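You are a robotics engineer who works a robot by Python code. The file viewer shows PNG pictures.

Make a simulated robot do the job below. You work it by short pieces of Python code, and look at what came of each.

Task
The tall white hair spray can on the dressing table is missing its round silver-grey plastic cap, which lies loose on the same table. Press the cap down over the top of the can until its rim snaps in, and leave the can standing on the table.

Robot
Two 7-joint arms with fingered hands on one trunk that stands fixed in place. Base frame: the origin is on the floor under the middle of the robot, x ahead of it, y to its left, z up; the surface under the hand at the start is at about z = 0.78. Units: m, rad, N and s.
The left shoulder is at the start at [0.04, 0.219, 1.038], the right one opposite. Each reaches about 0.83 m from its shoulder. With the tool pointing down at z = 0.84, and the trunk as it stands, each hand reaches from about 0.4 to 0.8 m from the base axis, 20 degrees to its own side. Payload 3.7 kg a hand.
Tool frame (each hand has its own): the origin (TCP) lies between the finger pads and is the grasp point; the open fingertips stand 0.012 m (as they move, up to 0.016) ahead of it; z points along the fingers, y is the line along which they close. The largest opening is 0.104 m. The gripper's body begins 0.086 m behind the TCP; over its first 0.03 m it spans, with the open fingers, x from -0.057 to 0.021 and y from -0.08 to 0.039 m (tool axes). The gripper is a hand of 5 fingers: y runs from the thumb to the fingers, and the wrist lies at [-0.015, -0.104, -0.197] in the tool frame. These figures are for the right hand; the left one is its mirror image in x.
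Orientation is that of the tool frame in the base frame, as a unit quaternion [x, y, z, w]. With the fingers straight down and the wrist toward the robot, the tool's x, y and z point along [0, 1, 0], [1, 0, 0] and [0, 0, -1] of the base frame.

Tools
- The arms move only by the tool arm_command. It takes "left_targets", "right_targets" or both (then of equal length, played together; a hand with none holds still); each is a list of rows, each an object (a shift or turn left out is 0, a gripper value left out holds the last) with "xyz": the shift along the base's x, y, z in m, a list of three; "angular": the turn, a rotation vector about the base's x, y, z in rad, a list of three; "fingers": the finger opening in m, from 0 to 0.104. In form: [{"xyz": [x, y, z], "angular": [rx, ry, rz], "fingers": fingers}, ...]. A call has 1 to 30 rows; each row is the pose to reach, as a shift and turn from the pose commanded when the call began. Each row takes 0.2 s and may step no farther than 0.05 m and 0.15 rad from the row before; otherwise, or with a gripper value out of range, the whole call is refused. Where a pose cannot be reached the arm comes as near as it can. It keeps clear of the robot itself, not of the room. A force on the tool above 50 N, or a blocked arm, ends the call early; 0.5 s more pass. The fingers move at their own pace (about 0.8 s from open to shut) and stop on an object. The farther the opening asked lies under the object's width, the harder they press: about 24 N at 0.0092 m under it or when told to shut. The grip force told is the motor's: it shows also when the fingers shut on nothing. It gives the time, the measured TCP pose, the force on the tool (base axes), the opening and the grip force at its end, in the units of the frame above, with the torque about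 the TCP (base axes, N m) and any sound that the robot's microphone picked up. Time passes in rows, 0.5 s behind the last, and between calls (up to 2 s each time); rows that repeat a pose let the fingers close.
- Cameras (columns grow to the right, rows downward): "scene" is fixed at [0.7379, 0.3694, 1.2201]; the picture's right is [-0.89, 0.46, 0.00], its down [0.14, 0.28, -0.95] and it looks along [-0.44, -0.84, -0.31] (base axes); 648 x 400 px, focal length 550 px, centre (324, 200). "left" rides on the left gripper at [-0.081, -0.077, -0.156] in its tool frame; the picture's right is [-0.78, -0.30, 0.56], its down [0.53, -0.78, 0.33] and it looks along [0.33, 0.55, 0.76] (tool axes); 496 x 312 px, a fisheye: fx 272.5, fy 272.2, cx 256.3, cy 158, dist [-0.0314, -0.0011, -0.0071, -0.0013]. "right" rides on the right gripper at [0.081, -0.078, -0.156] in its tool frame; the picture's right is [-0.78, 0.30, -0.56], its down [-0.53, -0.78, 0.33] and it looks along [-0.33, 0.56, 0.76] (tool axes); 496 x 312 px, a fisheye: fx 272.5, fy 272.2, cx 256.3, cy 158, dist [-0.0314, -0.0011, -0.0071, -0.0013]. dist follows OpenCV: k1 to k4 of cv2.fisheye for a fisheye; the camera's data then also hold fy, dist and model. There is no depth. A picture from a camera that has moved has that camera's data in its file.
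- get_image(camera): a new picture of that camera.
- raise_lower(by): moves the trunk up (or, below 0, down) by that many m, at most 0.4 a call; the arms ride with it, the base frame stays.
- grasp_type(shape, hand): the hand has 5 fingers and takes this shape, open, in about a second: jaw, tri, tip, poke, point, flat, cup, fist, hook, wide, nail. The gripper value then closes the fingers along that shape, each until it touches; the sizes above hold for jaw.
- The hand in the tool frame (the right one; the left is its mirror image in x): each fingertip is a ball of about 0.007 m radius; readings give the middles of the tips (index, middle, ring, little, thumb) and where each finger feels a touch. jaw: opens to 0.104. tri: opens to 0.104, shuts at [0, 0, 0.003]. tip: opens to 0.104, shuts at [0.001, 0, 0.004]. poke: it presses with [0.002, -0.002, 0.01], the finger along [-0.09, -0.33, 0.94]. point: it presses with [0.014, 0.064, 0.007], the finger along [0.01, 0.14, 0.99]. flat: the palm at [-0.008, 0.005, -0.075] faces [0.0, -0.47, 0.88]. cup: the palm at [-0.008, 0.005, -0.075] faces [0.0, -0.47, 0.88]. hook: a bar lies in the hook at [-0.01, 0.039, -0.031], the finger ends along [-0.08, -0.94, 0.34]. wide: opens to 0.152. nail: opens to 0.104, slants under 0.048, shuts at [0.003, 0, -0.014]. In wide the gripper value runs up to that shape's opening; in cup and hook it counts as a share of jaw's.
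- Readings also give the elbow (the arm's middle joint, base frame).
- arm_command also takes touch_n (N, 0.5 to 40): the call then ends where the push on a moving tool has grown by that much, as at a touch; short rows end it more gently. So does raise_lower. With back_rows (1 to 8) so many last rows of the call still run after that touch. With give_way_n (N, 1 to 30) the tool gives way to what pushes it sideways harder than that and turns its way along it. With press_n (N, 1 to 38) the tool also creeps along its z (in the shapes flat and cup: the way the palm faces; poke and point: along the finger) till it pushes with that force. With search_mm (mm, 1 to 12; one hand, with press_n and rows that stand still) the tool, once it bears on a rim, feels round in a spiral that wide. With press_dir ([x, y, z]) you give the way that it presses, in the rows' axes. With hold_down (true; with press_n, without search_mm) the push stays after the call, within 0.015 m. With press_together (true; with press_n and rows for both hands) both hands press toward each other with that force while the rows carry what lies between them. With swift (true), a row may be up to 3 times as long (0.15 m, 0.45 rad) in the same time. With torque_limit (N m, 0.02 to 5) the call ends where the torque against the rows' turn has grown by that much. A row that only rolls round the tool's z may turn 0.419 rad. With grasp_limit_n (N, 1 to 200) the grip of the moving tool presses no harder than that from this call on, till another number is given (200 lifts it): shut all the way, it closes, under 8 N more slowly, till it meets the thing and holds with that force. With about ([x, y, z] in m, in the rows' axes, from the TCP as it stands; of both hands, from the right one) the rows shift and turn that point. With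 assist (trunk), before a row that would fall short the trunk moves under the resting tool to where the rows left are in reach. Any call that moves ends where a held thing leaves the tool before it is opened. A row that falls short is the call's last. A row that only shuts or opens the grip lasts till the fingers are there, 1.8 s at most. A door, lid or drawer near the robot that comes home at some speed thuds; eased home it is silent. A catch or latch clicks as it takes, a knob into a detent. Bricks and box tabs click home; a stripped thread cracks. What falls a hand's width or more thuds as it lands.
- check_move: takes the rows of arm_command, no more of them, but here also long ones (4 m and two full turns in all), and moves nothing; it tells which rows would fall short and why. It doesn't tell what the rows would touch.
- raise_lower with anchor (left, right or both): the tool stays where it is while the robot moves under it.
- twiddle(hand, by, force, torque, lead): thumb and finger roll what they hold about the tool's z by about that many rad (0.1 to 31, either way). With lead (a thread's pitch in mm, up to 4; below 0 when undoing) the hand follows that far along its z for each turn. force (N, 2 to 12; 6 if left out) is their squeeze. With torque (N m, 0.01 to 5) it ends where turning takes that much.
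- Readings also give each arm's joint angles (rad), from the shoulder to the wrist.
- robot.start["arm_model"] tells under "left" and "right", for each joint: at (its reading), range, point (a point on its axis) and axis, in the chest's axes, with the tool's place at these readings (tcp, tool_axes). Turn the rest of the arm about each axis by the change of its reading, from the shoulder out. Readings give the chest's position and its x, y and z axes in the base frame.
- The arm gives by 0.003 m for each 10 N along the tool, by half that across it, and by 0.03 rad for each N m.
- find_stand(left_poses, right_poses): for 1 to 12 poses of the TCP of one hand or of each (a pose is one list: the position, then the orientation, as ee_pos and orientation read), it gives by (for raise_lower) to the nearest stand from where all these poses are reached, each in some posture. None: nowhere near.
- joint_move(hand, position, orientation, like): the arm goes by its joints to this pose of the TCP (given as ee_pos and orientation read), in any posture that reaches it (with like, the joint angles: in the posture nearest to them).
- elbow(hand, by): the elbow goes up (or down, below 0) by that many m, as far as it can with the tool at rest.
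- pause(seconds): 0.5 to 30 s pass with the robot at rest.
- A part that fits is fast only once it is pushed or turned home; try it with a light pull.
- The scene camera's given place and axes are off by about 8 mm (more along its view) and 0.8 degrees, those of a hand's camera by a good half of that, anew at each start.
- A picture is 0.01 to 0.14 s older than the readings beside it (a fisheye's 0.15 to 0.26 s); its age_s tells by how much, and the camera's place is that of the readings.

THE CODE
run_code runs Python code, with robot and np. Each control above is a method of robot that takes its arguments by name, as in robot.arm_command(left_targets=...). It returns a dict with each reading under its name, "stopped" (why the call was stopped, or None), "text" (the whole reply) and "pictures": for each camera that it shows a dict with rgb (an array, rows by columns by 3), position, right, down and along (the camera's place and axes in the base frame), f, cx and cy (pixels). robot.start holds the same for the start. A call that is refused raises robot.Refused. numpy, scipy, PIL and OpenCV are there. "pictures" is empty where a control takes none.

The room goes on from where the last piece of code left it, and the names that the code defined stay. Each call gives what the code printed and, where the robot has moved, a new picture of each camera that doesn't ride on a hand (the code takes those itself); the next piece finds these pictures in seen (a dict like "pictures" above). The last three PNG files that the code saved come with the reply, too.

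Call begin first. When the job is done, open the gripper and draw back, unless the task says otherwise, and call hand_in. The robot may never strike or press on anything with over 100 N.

Request:
begin()

```text
The code runs in /workdir/runs/start0.
t: 0.0
left_ee_pos: [0.4263, 0.0115, 1.0965]
left_orientation: [0.706, 0.708, 0.001, 0.001]
left_contact_force: [-0.4, 0.5, -0.1]
left_ft_torque: [0.0, -0.02, 0.03]
left_gripper_width: 0.1034
left_gripper_force: 0.0
left_shape: jaw
left_fingertips: [[-0.0068, 0.0579, 0.0029], [0.0112, 0.059, 0.0035], [0.028, 0.0598, -0.0007], [0.0433, 0.0569, -0.0188], [0.0, -0.0588, 0.0026]]
left_joint angles: [2.135, 0.339, -1.354, 1.731, 1.524, -1.77, 1.384]
left_elbow: [0.2972, 0.3052, 1.2063]
right_ee_pos: [0.3332, -0.3631, 1.1021]
right_orientation: [0.707, 0.707, 0.001, 0.0]
right_contact_force: [-0.8, 0.2, 1.3]
right_ft_torque: [-0.01, 0.0, 0.02]
right_gripper_width: 0.1036
right_gripper_force: 0.2
right_shape: jaw
right_fingertips: [[0.0059, 0.0579, 0.0029], [-0.0102, 0.0588, 0.0046], [-0.0287, 0.0586, -0.0003], [-0.0428, 0.057, -0.0186], [0.0002, -0.0588, 0.0012]]
right_joint angles: [1.724, 1.316, -0.66, 2.019, 1.651, -2.012, 0.665]
right_elbow: [0.1267, -0.5221, 1.067]
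trunk travel left (down, up): [-0.275, 0.196]
chest position: [0.0009, -0.0019, 1.0366]
chest axes: [[1.0, 0.0004, -0.0008], [-0.0004, 1.0, 0.0016], [0.0008, -0.0016, 1.0]]
at 0 s; pictures: scene
```

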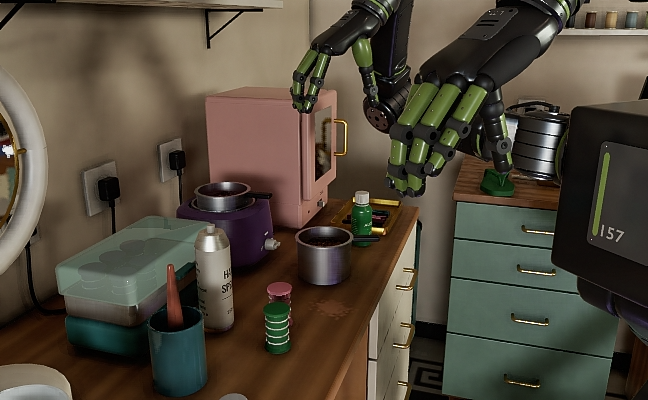

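```python
from PIL import Image
import json
def save(p,name,scale=2):
    im=Image.fromarray(p['rgb']); im=im.resize((im.width*scale,im.height*scale),Image.LANCZOS); im.save(name)
def info(p): return {k:v for k,v in p.items() if k!='rgb'}
P={}
for c in ['scene','left','right']:
    r=robot.get_image(camera=c)
    P[c]=r['pictures'][c]
    save(P[c],c+'.png')
    print(info(P[c]))
print(r.keys())
print(robot.start['arm_model'])
```

```text
{'position': array([0.7379, 0.3694, 1.2201]), 'right': array([-0.8875,  0.4607,  0.    ]), 'down': array([ 0.144 ,  0.2775, -0.9499]), 'along': array([-0.4376, -0.8431, -0.3126]), 'f': 549.5, 'cx': 324.0, 'cy': 200.0, 'age_s': 0.03}
{'position': array([ 0.3485, -0.071 ,  1.2525]), 'right': array([-0.296 , -0.7763, -0.5567]), 'down': array([-0.7775,  0.5343, -0.3317]), 'along': array([ 0.5549,  0.3346, -0.7616]), 'f': 272.5, 'cx': 256.3, 'cy': 158.0, 'fy': 272.2, 'dist': array([-0.0314, -0.0011, -0.0071, -0.0013]), 'model': 'fisheye', 'age_s': 0.181}
{'position': array([ 0.2562, -0.2807,  1.2571]), 'right': array([ 0.2969, -0.7758,  0.5568]), 'down': array([-0.7762, -0.5356, -0.3325]), 'along': array([ 0.5562, -0.3336, -0.7612]), 'f': 272.5, 'cx': 256.3, 'cy': 158.0, 'fy': 272.2, 'dist': array([-0.0314, -0.0011, -0.0071, -0.0013]), 'model': 'fisheye', 'age_s': 0.184}
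dict_keys(['stopped', 'text', 'taken', 'pictures'])
{'left': {'at': [2.13401, 0.3379, -1.35455, 1.73206, 1.52332, -1.76907, 1.38352], 'range': [[-1.15192, 2.96706], [-0.40143, 2.56563], [-2.56563, 2.56563], [0.03491, 2.51327], [-2.86234, 2.86234], [-2.00713, 2.00713], [-3.00197, 3.00197]], 'point': [[0.0392, 0.1523, 0.0004], [0.0392, 0.2208, 0.0003], [0.115, 0.2524, 0.0482], [0.2953, 0.3078, 0.1672], [0.3142, 0.2213, 0.2036], [0.32, 0.0297, 0.2574], [0.3531, 0.0296, 0.2135]], 'axis': [[0.0, -1.0, 0.0016], [-0.5346, 0.0014, 0.8451], [-0.7973, -0.3324, -0.5039], [0.5823, -0.2036, -0.7871], [-0.0289, 0.9623, -0.2703], [-0.7839, -0.1896, -0.5913], [-0.6024, 0.0015, 0.7982]], 'slides': [False, False, False, False, False, False, False], 'tcp': [0.4246, 0.0142, 0.0603], 'tool_axes': [[-0.0018, 1.0, -0.0033], [1.0, 0.0018, 0.0007], [0.0008, -0.0033, -1.0]]}, 'right': {'at': [1.72439, 1.31615, -0.65921, 2.01952, 1.65073, -2.01184, 0.66514], 'range': [[-1.15192, 2.96706], [-0.40143, 2.56563], [-2.56563, 2.56563], [0.03491, 2.51327], [-2.86234, 2.86234], [-2.00713, 2.00713], [-3.00197, 3.00197]], 'point': [[0.0392, -0.1489, 0.0009], [0.0392, -0.2175, 0.001], [0.0629, -0.3095, 0.0048], [0.1274, -0.5213, 0.0312], [0.165, -0.4849, 0.1115], [0.2268, -0.3734, 0.2644], [0.2599, -0.3735, 0.2205]], 'axis': [[0.0, -1.0, 0.0016], [0.1537, -0.0016, -0.9881], [0.249, -0.9677, 0.0403], [-0.85, -0.1984, 0.4879], [0.3102, 0.5601, 0.7681], [0.4921, -0.7859, 0.3743], [0.6031, -0.0023, -0.7977]], 'slides': [False, False, False, False, False, False, False], 'tcp': [0.3315, -0.3589, 0.0673], 'tool_axes': [[0.0003, 1.0, -0.0026], [1.0, -0.0002, 0.0016], [0.0016, -0.0026, -1.0]]}}
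at 0 s; pictures: scene.png, left.png, right.png
```

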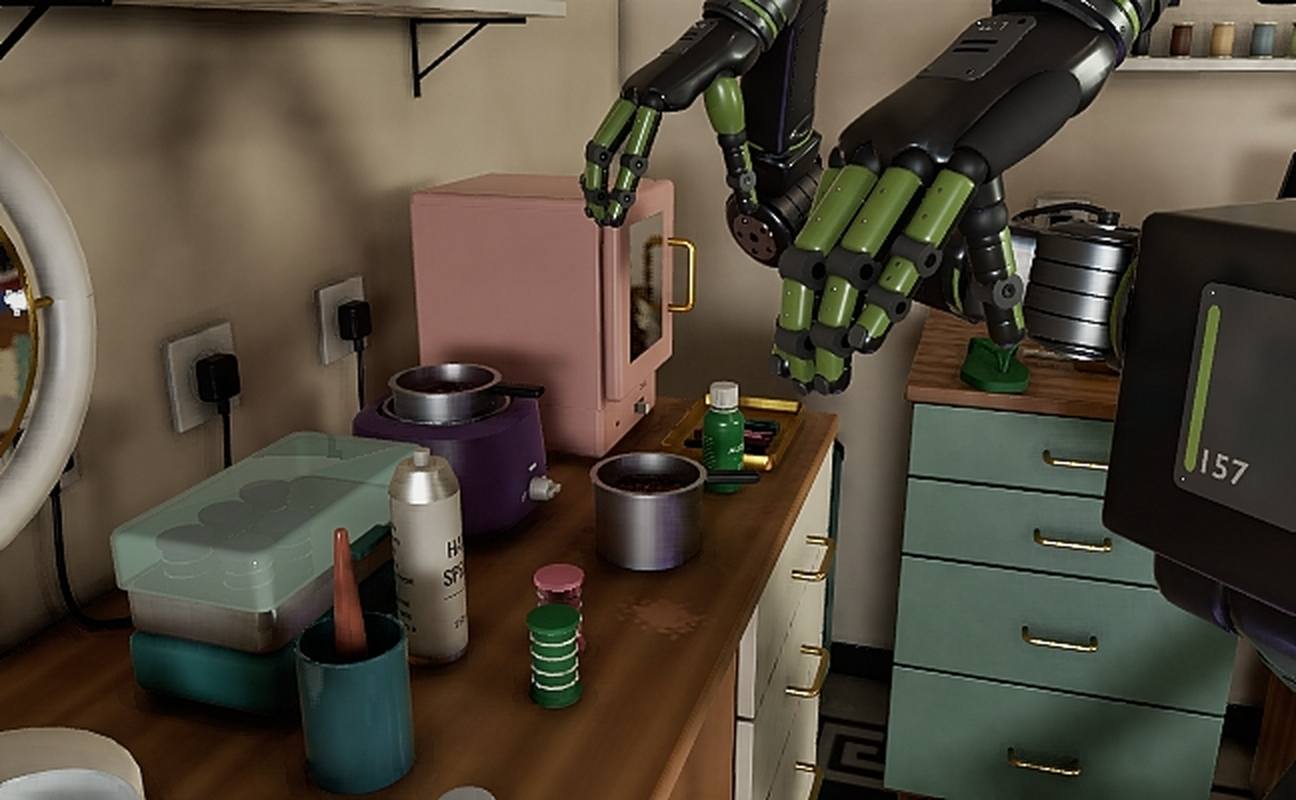

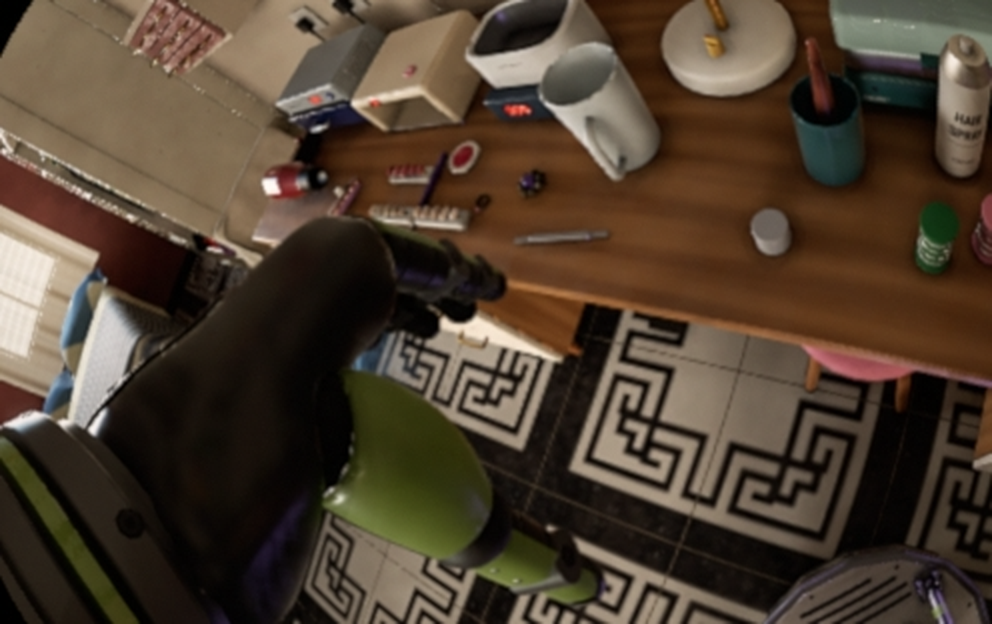

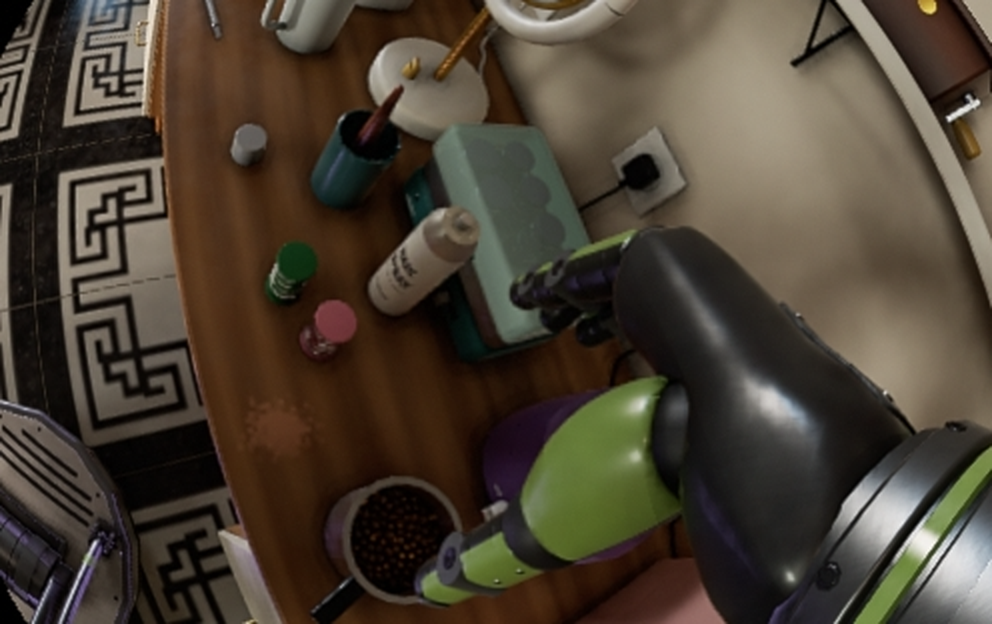

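```python
import cv2
from scipy.spatial.transform import Rotation as Rot
def ray(p,u,v):
    if p.get('model')=='fisheye':
        K=np.array([[p['f'],0,p['cx']],[0,p['fy'],p['cy']],[0,0,1.]])
        xy=cv2.fisheye.undistortPoints(np.array([[[u,v]]],float),K,np.array(p['dist'],float))[0,0]
    else:
        xy=[(u-p['cx'])/p['f'],(v-p['cy'])/p['f']]
    d=xy[0]*np.array(p['right'])+xy[1]*np.array(p['down'])+np.array(p['along'])
    return np.array(p['position']),d/np.linalg.norm(d)
def proj(p,X):
    X=np.atleast_2d(X)-p['position']
    c=np.stack([X@p['right'],X@p['down'],X@p['along']],1)
    if p.get('model')=='fisheye':
        r=np.hypot(c[:,0],c[:,1]); th=np.arctan2(r,c[:,2]); k=p['dist']
        td=th*(1+k[0]*th**2+k[1]*th**4+k[2]*th**6+k[3]*th**8)
        return np.stack([p['cx']+p['f']*td*c[:,0]/r,p['cy']+p['fy']*td*c[:,1]/r],1)
    return np.stack([p['cx']+p['f']*c[:,0]/c[:,2],p['cy']+p['f']*c[:,1]/c[:,2]],1)
def tri(rays):
    A=np.zeros((3,3));b=np.zeros(3)
    for o,d in rays:
        M=np.eye(3)-np.outer(d,d);A+=M;b+=M@o
    X=np.linalg.solve(A,b)
    return X,[round(float(np.linalg.norm(np.cross(X-o,d))),4) for o,d in rays]
def onz(p,u,v,z):
    o,d=ray(p,u,v); return o+d*(z-o[2])/d[2]
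def crop(p,u,v,w,h,name,s=8):
    im=Image.fromarray(p['rgb']).crop((int(u-w/2),int(v-h/2),int(u+w/2),int(v+h/2))).resize((w*s,h*s),Image.BICUBIC); im.save(name)
    return (int(u-w/2),int(v-h/2))
np.set_printoptions(precision=4,suppress=True)
S,L,R=P['scene'],P['left'],P['right']
print('cap top',tri([ray(L,385,111.5),ray(R,125,69)]))
print('can top',tri([ray(S,210.5,225),ray(L,482,21),ray(R,232,112)]))
print('green top',tri([ray(S,277,309),ray(L,469,109),ray(R,149,130)]))
print('pink top',tri([ray(S,279.5,288),ray(R,168,160)]))
print('brush top',tri([ray(S,170,265),ray(L,405,20),ray(R,200,44)]))
print(crop(S,213,275,100,130,'a.png',7))
print(crop(L,430,70,130,140,'b.png',7))
print(crop(R,180,110,160,140,'c.png',7))
```

```text
cap top (array([ 0.5818, -0.1437,  0.8178]), [0.0065, 0.0065])
can top (array([ 0.542 , -0.3568,  0.9407]), [0.0015, 0.0058, 0.0069])
green top (array([ 0.4847, -0.262 ,  0.8406]), [0.0025, 0.007, 0.0049])
pink top (array([ 0.4558, -0.3151,  0.8385]), [0.0016, 0.0016])
brush top (array([ 0.6244, -0.2474,  0.9425]), [0.0015, 0.0065, 0.0058])
(163, 210)
(365, 0)
(100, 40)
at 0 s; pictures: a.png, b.png, c.png
```

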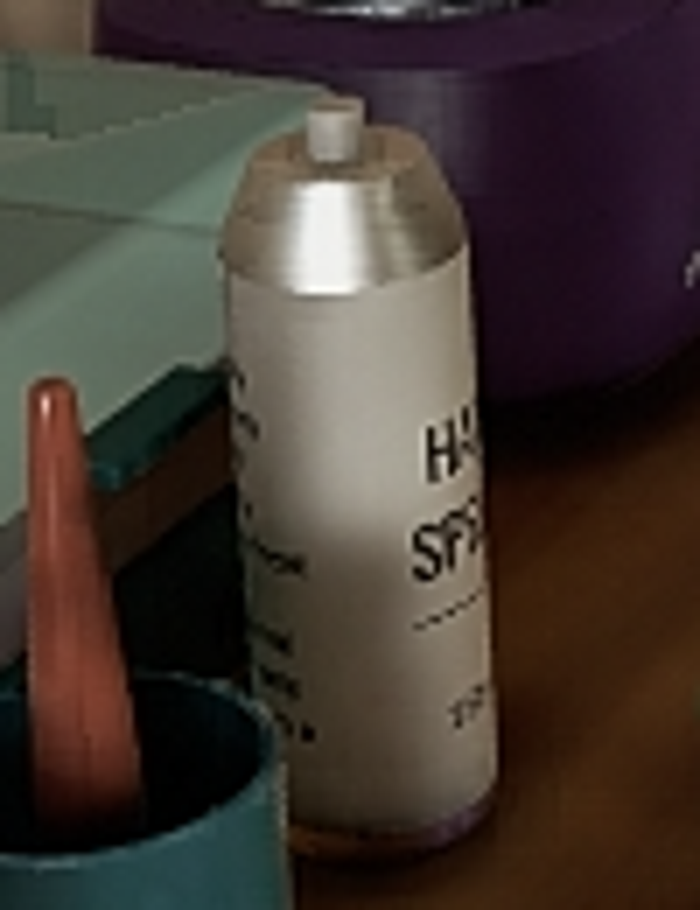

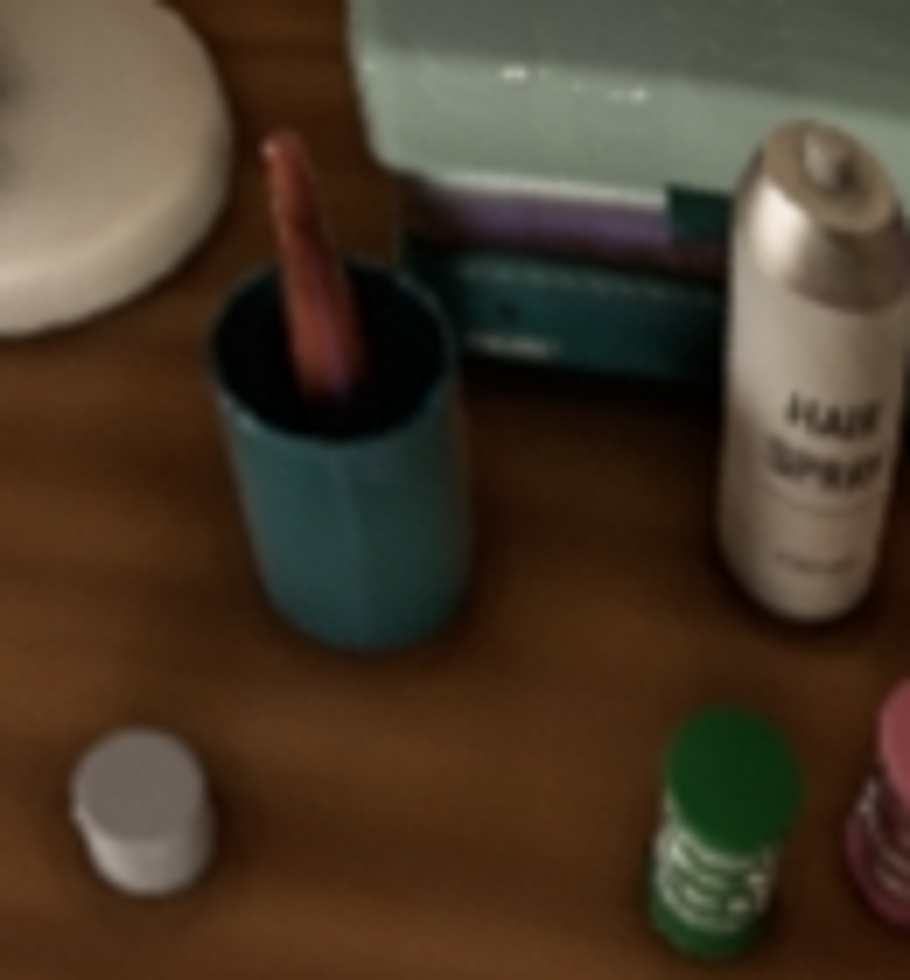

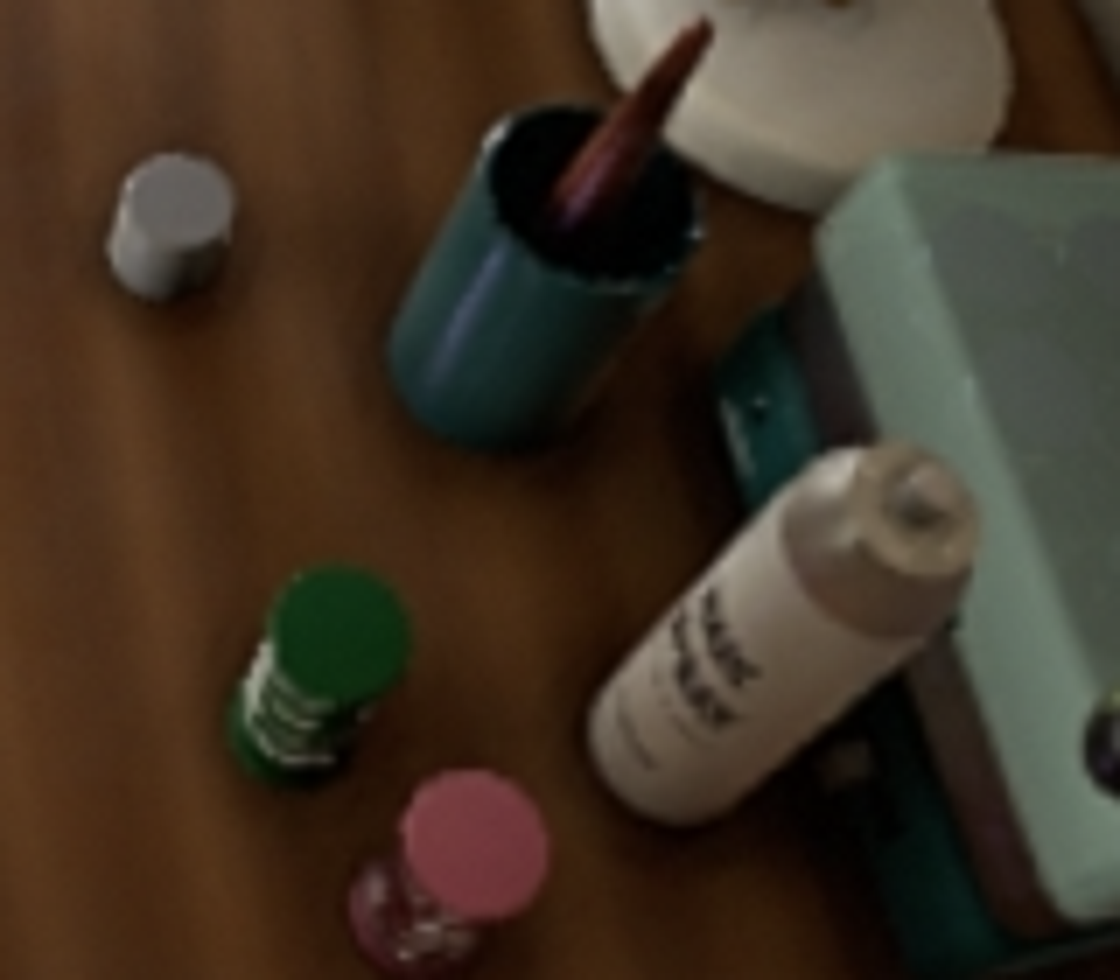

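```python
state={'left':(np.array(robot.start['left_ee_pos']),Rot.from_quat(robot.start['left_orientation'])),
       'right':(np.array(robot.start['right_ee_pos']),Rot.from_quat(robot.start['right_orientation']))}
last=robot.start
def upd(r):
    global last
    last=r
    for h in ['left','right']:
        if h+'_ee_pos' in r: state[h]=(np.array(r[h+'_ee_pos']),Rot.from_quat(r[h+'_orientation']))
    return r
DOWN=Rot.from_matrix(np.array([[0,1,0],[1,0,0],[0,0,-1.]]).T)
def rows_to(h,pos=None,rot=None,step=0.03,astep=0.1,fingers=None,hold=0):
    p0,R0=state[h]
    d=np.zeros(3) if pos is None else np.array(pos)-p0
    a=np.zeros(3) if rot is None else (rot*R0.inv()).as_rotvec()
    n=int(max(1,np.ceil(np.linalg.norm(d)/step),np.ceil(np.linalg.norm(a)/astep)))
    rows=[]
    for i in list(range(1,n+1))+[n]*hold:
        w={'xyz':(d*i/n).tolist(),'angular':(a*i/n).tolist()}
        if fingers is not None: w['fingers']=fingers
        rows.append(w)
    return rows
def brief(r,h):
    print('stopped',r['stopped'],'|',h,np.array(r[h+'_ee_pos']),np.array(r[h+'_orientation']),'F',r[h+'_contact_force'],'T',r[h+'_ft_torque'],'w',r[h+'_gripper_width'],'g',r[h+'_gripper_force'])
def go(h,pos=None,rot=None,step=0.03,astep=0.1,fingers=None,hold=0,**kw):
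    r=upd(robot.arm_command(**{h+'_targets':rows_to(h,pos,rot,step,astep,fingers,hold)},**kw)); brief(r,h); return r
def chk(h,pos=None,rot=None):
    r=robot.check_move(**{h+'_targets':rows_to(h,pos,rot,0.045,0.14)}); print(r['text']); return r
def pic(c):
    p=robot.get_image(camera=c)['pictures'][c]
    if c in state: p['tcp']=state[c]
    return p
chk('left',[0.42,0.20,1.10])
chk('right',[0.58,-0.144,1.0],DOWN)
chk('right',[0.58,-0.144,0.80],DOWN)
chk('right',[0.54,-0.357,0.95],DOWN)
r=go('left',[0.42,0.20,1.10])
print(r['text'])
```

```text
every row is in reach
left fingertips at the last pose, as now bent (base frame): [[0.477, 0.194, 1.098], [0.478, 0.211, 1.097], [0.479, 0.228, 1.101], [0.476, 0.243, 1.12], [0.36, 0.2, 1.099]]
every row is in reach
right fingertips at the last pose, as now bent (base frame): [[0.637, -0.136, 0.998], [0.638, -0.153, 0.997], [0.638, -0.17, 1.001], [0.636, -0.185, 1.02], [0.52, -0.142, 0.999]]
every row is in reach
right fingertips at the last pose, as now bent (base frame): [[0.637, -0.136, 0.798], [0.638, -0.153, 0.797], [0.638, -0.17, 0.801], [0.636, -0.185, 0.82], [0.52, -0.142, 0.799]]
every row is in reach
right fingertips at the last pose, as now bent (base frame): [[0.597, -0.349, 0.948], [0.598, -0.366, 0.947], [0.598, -0.383, 0.951], [0.596, -0.398, 0.97], [0.48, -0.355, 0.949]]
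stopped None | left [0.4173 0.2009 1.099 ] [0.706 0.708 0.    0.001] F [0.7, 0.4, -0.6] T [-0.02, 0.0, -0.01] w 0.1034 g 0.1
t: 1.9
left_ee_pos: [0.4173, 0.2009, 1.099]
left_orientation: [0.706, 0.708, 0.0, 0.001]
left_contact_force: [0.7, 0.4, -0.6]
left_ft_torque: [-0.02, 0.0, -0.01]
left_gripper_width: 0.1034
left_gripper_force: 0.1
left_shape: jaw
left_fingertips: [[-0.0068, 0.0579, 0.0029], [0.0112, 0.059, 0.0035], [0.028, 0.0598, -0.0007], [0.0433, 0.0569, -0.0188], [0.0, -0.0588, 0.0026]]
left_joint angles: [2.084, 0.892, -1.262, 1.95, 1.571, -1.792, 1.047]
left_elbow: [0.2221, 0.4525, 1.1506]
right_ee_pos: [0.3329, -0.3606, 1.1029]
right_orientation: [0.707, 0.707, 0.001, -0.001]
right_contact_force: [0.3, 0.0, 0.1]
right_ft_torque: [0.06, -0.01, 0.02]
right_gripper_width: 0.1036
right_gripper_force: 0.1
right_shape: jaw
right_fingertips: [[0.0059, 0.0579, 0.0029], [-0.0102, 0.0588, 0.0046], [-0.0287, 0.0586, -0.0003], [-0.0428, 0.057, -0.0186], [0.0002, -0.0588, 0.0012]]
right_joint angles: [1.723, 1.318, -0.658, 2.018, 1.653, -2.011, 0.663]
right_elbow: [0.1267, -0.5221, 1.067]
left joints allow a turn about the tool's z of: [2.269, -2.094]
trunk travel left (down, up): [-0.275, 0.196]
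chest position: [0.0006, -0.0007, 1.0379]
chest axes: [[1.0, 0.0, -0.0003], [0.0, 1.0, 0.0], [0.0003, 0.0, 1.0]]
at 2 s; pictures: scene
```

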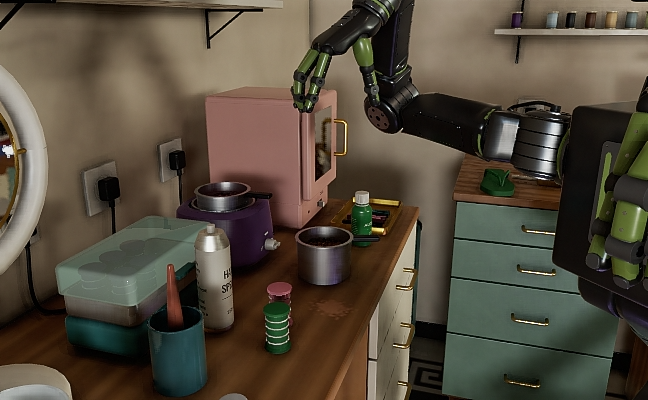

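```python
V=[]
for i,pos in enumerate([[0.44,-0.40,1.03],[0.54,-0.357,1.0],[0.54,-0.26,1.0]]):
    go('right',pos,DOWN,hold=2)
    p=pic('right'); V.append(p); save(p,f'v{i}.png')
```

```text
stopped None | right [ 0.4394 -0.399   1.0331] [ 0.707  0.707  0.001 -0.001] F [-0.4, 1.0, -0.3] T [0.0, -0.01, 0.01] w 0.1035 g 0.2
stopped None | right [ 0.541  -0.3599  0.9983] [ 0.707  0.707 -0.005  0.002] F [0.0, 0.2, -0.5] T [-0.03, -0.01, -0.03] w 0.1035 g 0.1
stopped None | right [ 0.5391 -0.2592  0.9986] [ 0.707  0.707  0.004 -0.001] F [-0.4, -0.4, 0.1] T [-0.01, -0.02, 0.01] w 0.1035 g 0.1
at 8 s; pictures: scene, v0.png, v1.png, v2.png
```

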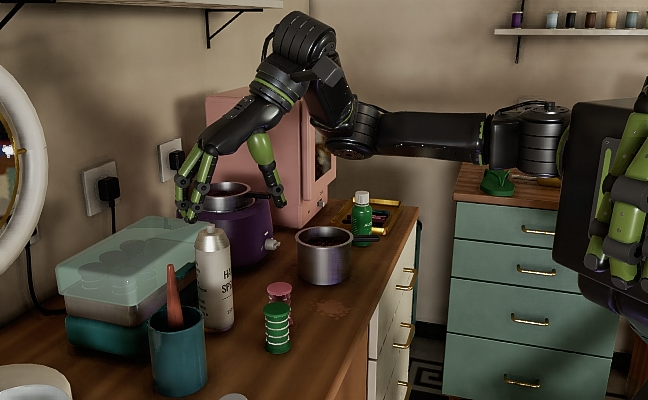

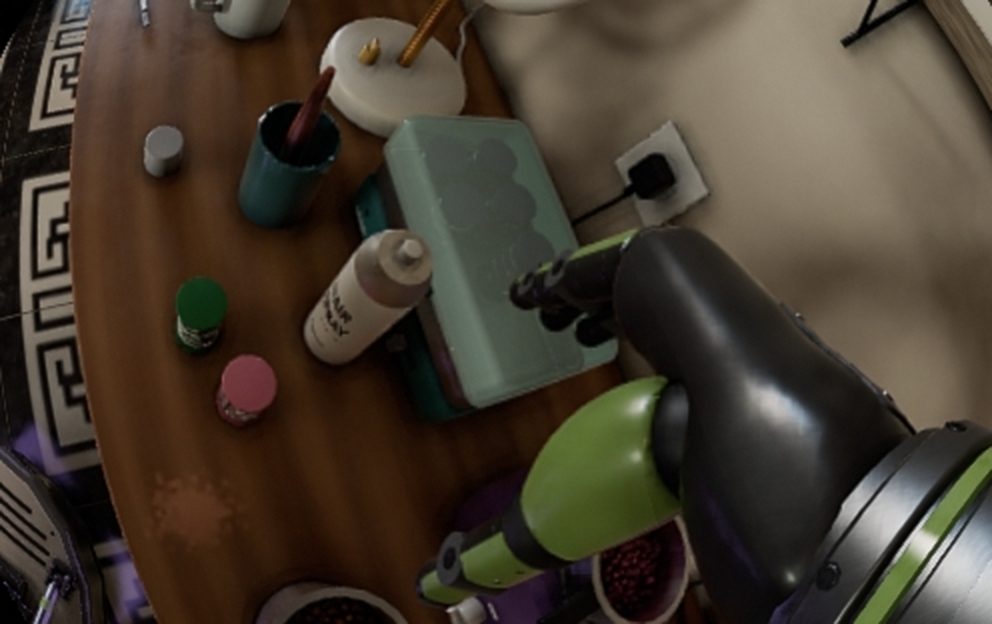

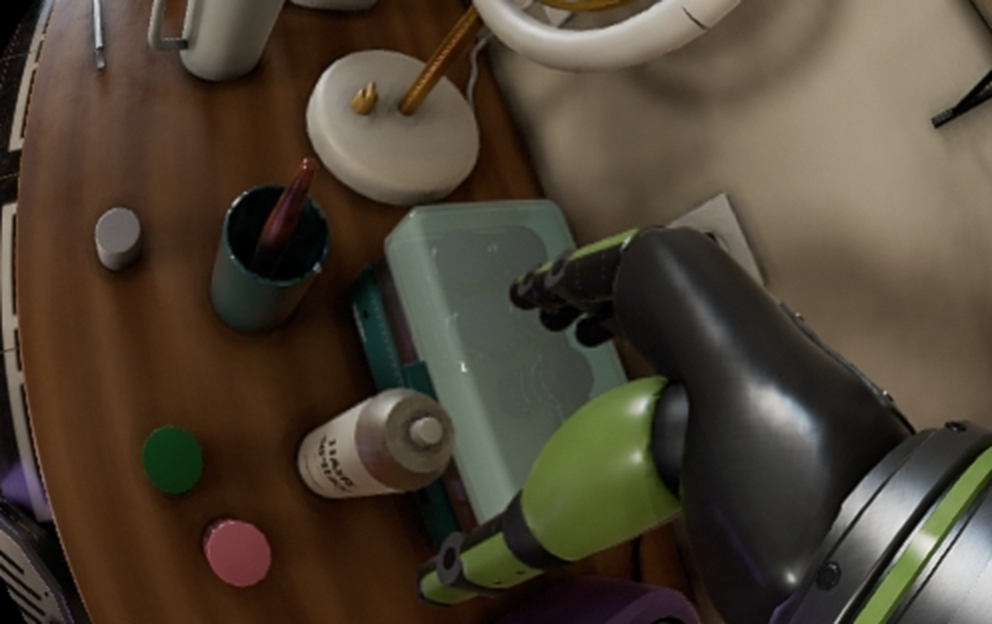

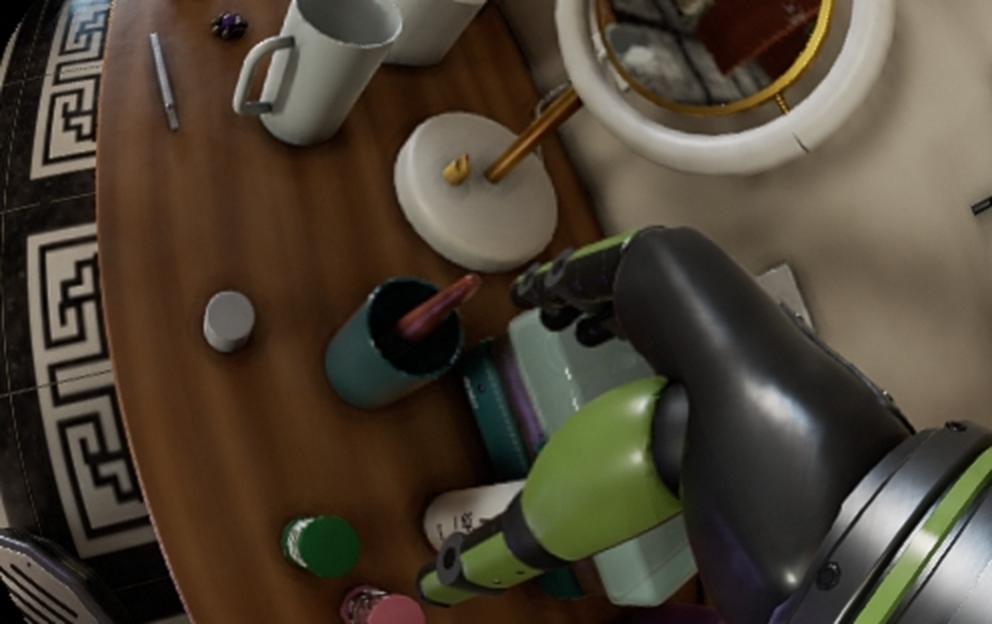

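```python
print('ring seam',tri([ray(V[1],693/2,14/2),ray(V[2],800/2,143/2)]))
print('ring bottom-ish knob',tri([ray(V[0],370/2,50/2),ray(V[1],366/2,97/2),ray(V[2],457/2,170/2)]))
print('cap top',tri([ray(V[0],164/2,145/2),ray(V[1],119/2,231/2),ray(V[2],231/2,315/2)]))
print('nozzle',tri([ray(V[0],411/2,248/2),ray(V[1],429/2,430/2),ray(R,232,112)]))
print('brush',tri([ray(V[0],329/2,72/2),ray(V[1],309/2,164/2),ray(V[2],474/2,280/2)]))
for i,pos in enumerate([[0.52,-0.16,0.99],[0.53,-0.15,0.90]]):
    go('right',pos,DOWN,hold=2)
    p=pic('right'); V.append(p); save(p,f'v{i}.png')
```

```text
ring seam (array([ 0.743 , -0.3475,  1.0743]), [0.0014, 0.0014])
ring bottom-ish knob (array([ 0.7987, -0.2257,  0.8256]), [0.0013, 0.0021, 0.0015])
cap top (array([ 0.5901, -0.1393,  0.796 ]), [0.0019, 0.0008, 0.0012])
nozzle (array([ 0.5427, -0.3556,  0.9349]), [0.0022, 0.0028, 0.003])
brush (array([ 0.6244, -0.2456,  0.9367]), [0.0016, 0.0009, 0.0008])
stopped None | right [ 0.5195 -0.1588  0.9929] [0.707 0.707 0.    0.001] F [-0.1, -0.4, -0.7] T [0.0, -0.01, 0.01] w 0.1035 g 0.1
stopped None | right [ 0.5286 -0.1524  0.8982] [0.707 0.707 0.    0.001] F [0.3, -0.3, 0.7] T [-0.01, 0.0, 0.01] w 0.1035 g 0.1
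at 10 s; pictures: scene, v0.png, v1.png
```

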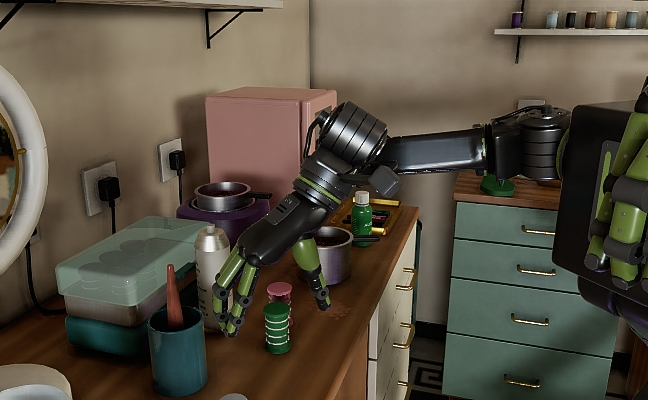

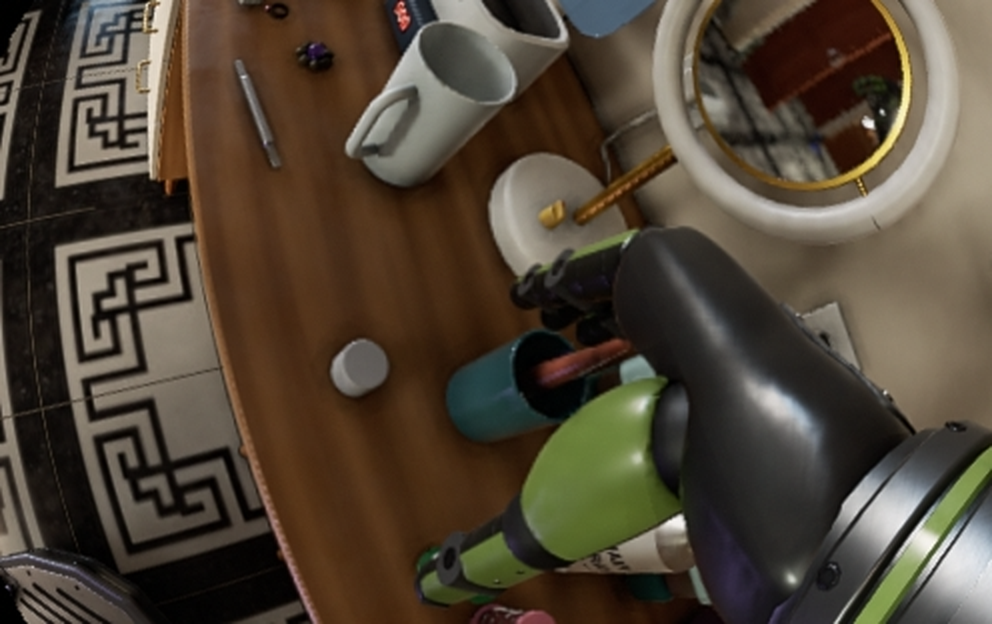

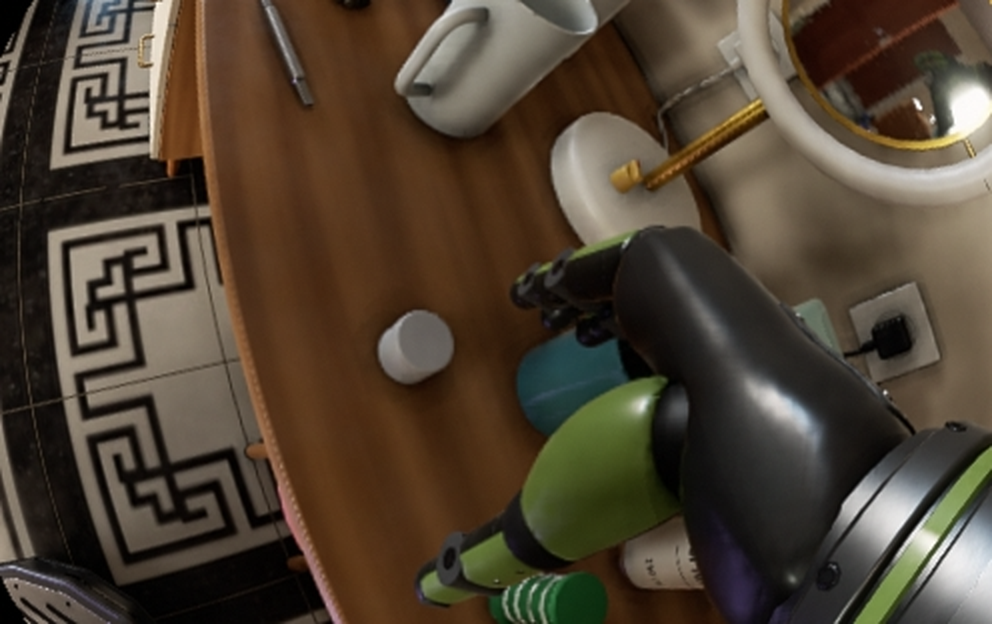

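```python
print(crop(V[4],208,173,60,60,'a.png',14))
print(crop(V[1],190,222,100,80,'b.png',10))
print(crop(V[0],185,148,80,80,'c.png',11))
for v in V: print(v['position'],v['tcp'][0])
```

```text
(178, 143)
(140, 182)
(145, 108)
[ 0.3617 -0.3186  1.1876] [ 0.4394 -0.399   1.0331]
[ 0.4633 -0.2794  1.1525] [ 0.541  -0.3599  0.9983]
[ 0.461  -0.1791  1.1534] [ 0.5391 -0.2592  0.9986]
[ 0.4425 -0.0788  1.1475] [ 0.5195 -0.1588  0.9929]
[ 0.4519 -0.069   1.0539] [ 0.5286 -0.1524  0.8982]
at 10 s; pictures: a.png, b.png, c.png
```

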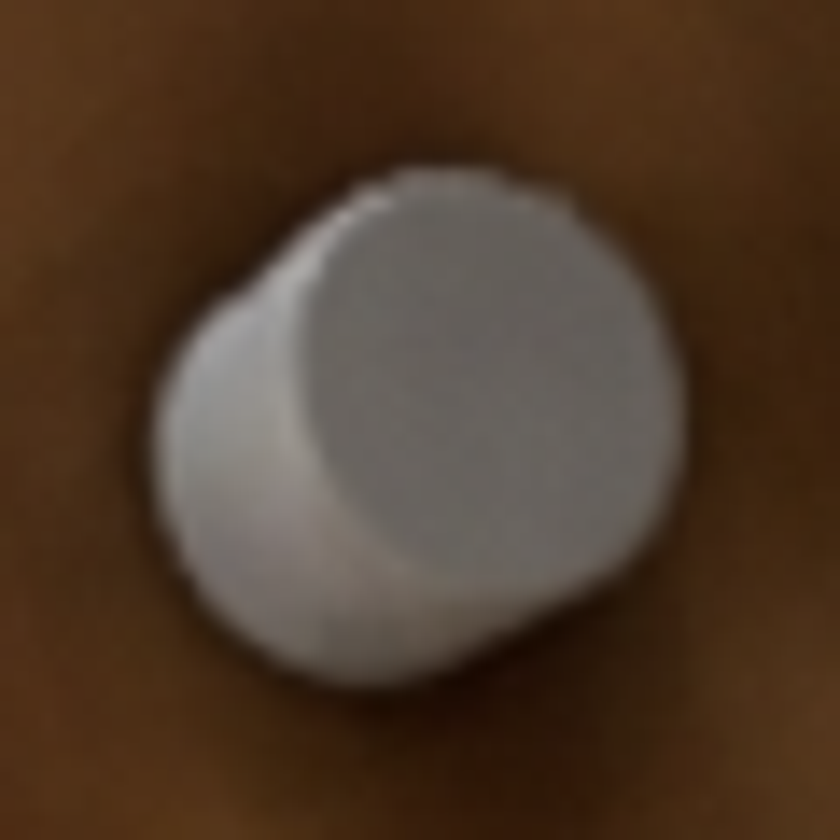

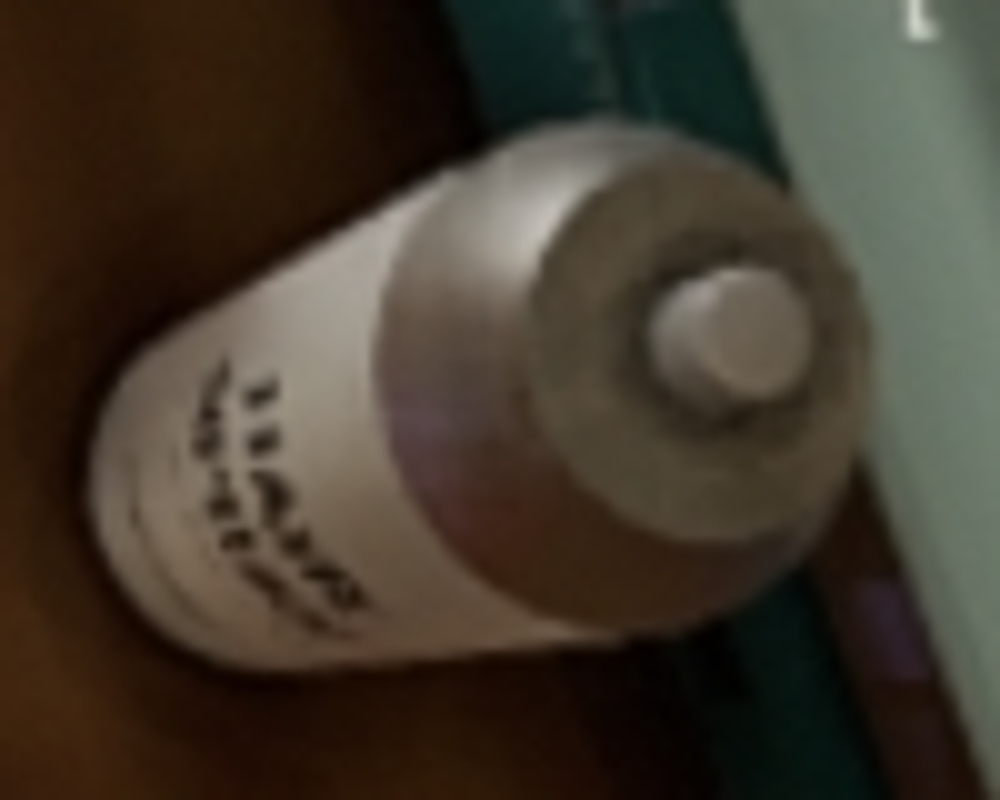

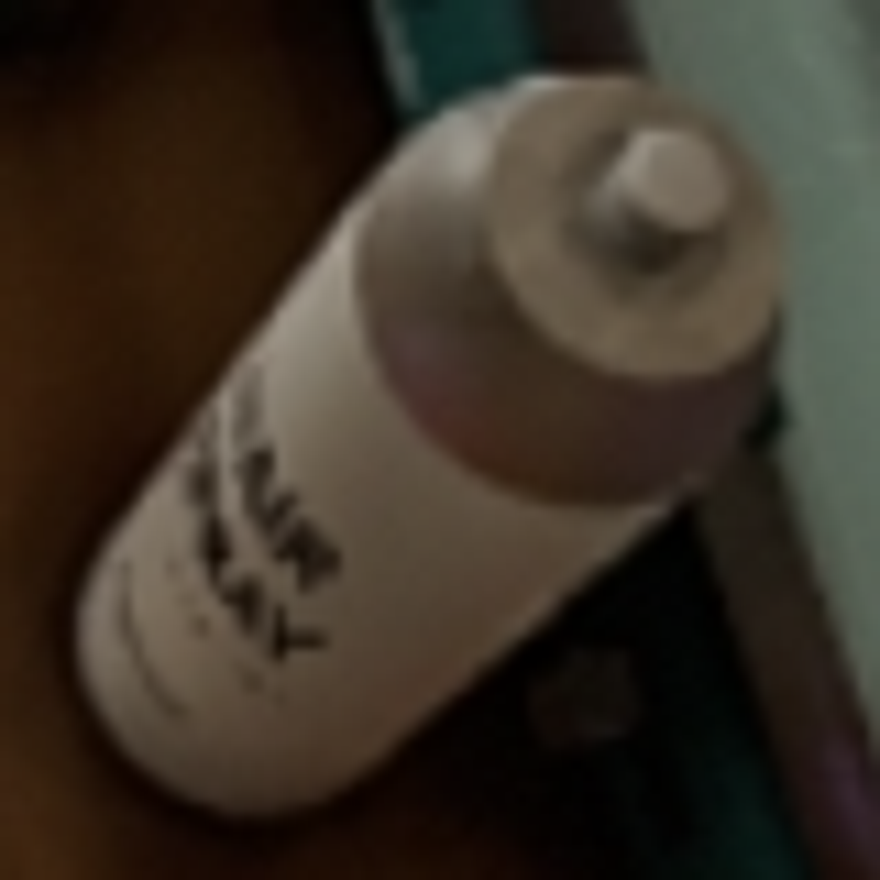

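```python
def settle(h='right',s=0.7):
    r=upd(robot.pause(seconds=s)); brief(r,h); print('   chest',r['chest position'] if 'chest position' in r else None); return r
r=settle(); print(r.keys())
p=pic('right'); print(p['position'],p['position']-p['tcp'][0])
r=settle()
p=pic('right'); print(p['position'],p['position']-p['tcp'][0])
print(robot.get_image(camera='right')['text'])
```

```text
stopped None | right [ 0.5285 -0.1524  0.8986] [0.707 0.707 0.    0.001] F [0.1, 0.1, -0.1] T [-0.01, 0.02, 0.01] w 0.1035 g 0.1
   chest [0.0018, 0.0006, 1.0387]
dict_keys(['stopped', 'text', 't', 'left_ee_pos', 'left_orientation', 'left_contact_force', 'left_mean force', 'left_ft_torque', 'left_gripper_width', 'left_gripper_force', 'left_shape', 'left_fingertips', 'left_joint angles', 'left_elbow', 'right_ee_pos', 'right_orientation', 'right_contact_force', 'right_mean force', 'right_ft_torque', 'right_gripper_width', 'right_gripper_force', 'right_shape', 'right_fingertips', 'right_joint angles', 'right_elbow', 'trunk travel left (down, up)', 'chest position', 'chest axes', 'pictures'])
[ 0.4518 -0.069   1.0542] [-0.0767  0.0834  0.1556]
stopped None | right [ 0.5285 -0.1523  0.8986] [0.707 0.707 0.    0.001] F [0.2, 1.4, 0.5] T [0.0, 0.0, -0.03] w 0.1035 g 0.1
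   chest [0.0018, 0.0006, 1.0387]
[ 0.4518 -0.069   1.0542] [-0.0767  0.0833  0.1556]
taken
at 12 s; pictures: scene
```

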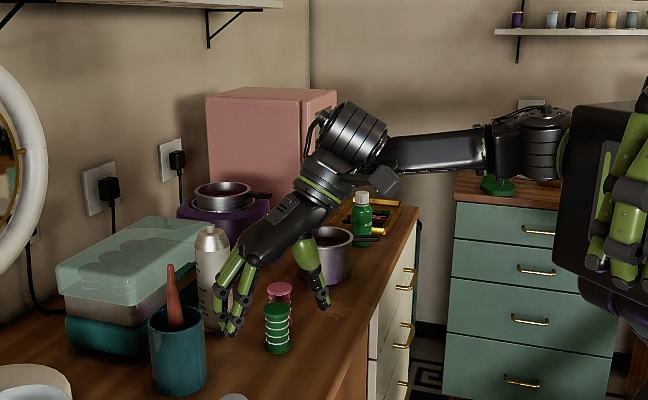

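```python
def Rz(d): return Rot.from_euler('z',d,degrees=True)
def Rx(d): return Rot.from_euler('x',d,degrees=True)
def Ry(d): return Rot.from_euler('y',d,degrees=True)
go('right',[0.50,-0.16,1.02],DOWN)
poses=[([0.50,-0.20,1.02],Rz(40)*DOWN),([0.52,-0.30,1.02],Rz(60)*DOWN),([0.48,-0.34,1.02],Rz(20)*Ry(-25)*DOWN),([0.48,-0.36,1.03],Rz(-25)*DOWN)]
for pos,ro in poses: print(robot.check_move(right_targets=rows_to('right',pos,ro))['text'].split('\n')[0])
```

```text
stopped None | right [ 0.5013 -0.1586  1.0206] [ 0.707  0.707 -0.001  0.001] F [-0.3, -0.9, 0.5] T [-0.04, 0.03, -0.01] w 0.1035 g 0.1
every row is in reach
every row is in reach
every row is in reach
every row is in reach
at 13 s; pictures: scene
```

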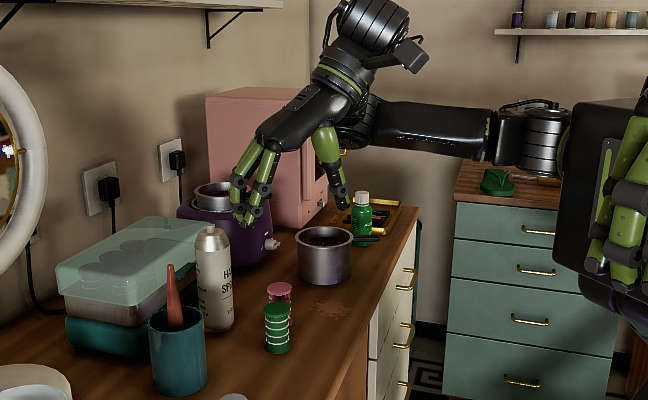

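```python
SV=[]
for i,(pos,ro) in enumerate(poses):
    go('right',pos,ro,hold=1); r=upd(robot.pause(seconds=0.5))
    p=pic('right'); V.append(p)
    s=pic('scene'); s['read']=r; SV.append(s)
im=np.vstack([np.hstack([V[5]['rgb'],V[6]['rgb']]),np.hstack([V[7]['rgb'],V[8]['rgb']])])
Image.fromarray(im).resize((1488,936),Image.LANCZOS).save('a.png')
```

```text
stopped None | right [ 0.5004 -0.2011  1.0176] [ 0.421  0.907 -0.001 -0.001] F [-0.8, 0.4, 0.3] T [-0.04, 0.01, -0.02] w 0.1035 g 0.0
stopped None | right [ 0.5206 -0.2996  1.0216] [ 0.26   0.966  0.002 -0.002] F [0.2, 0.7, 0.3] T [0.06, 0.01, -0.05] w 0.1035 g 0.1
stopped None | right [ 0.4794 -0.3393  1.02  ] [0.56  0.8   0.174 0.126] F [-0.3, 1.2, 0.8] T [0.0, 0.01, -0.03] w 0.1035 g 0.1
stopped None | right [ 0.479 -0.36   1.029] [ 0.844  0.536  0.    -0.001] F [0.4, 0.5, 0.0] T [-0.02, 0.02, 0.01] w 0.1035 g 0.1
at 23 s; pictures: scene, a.png
```

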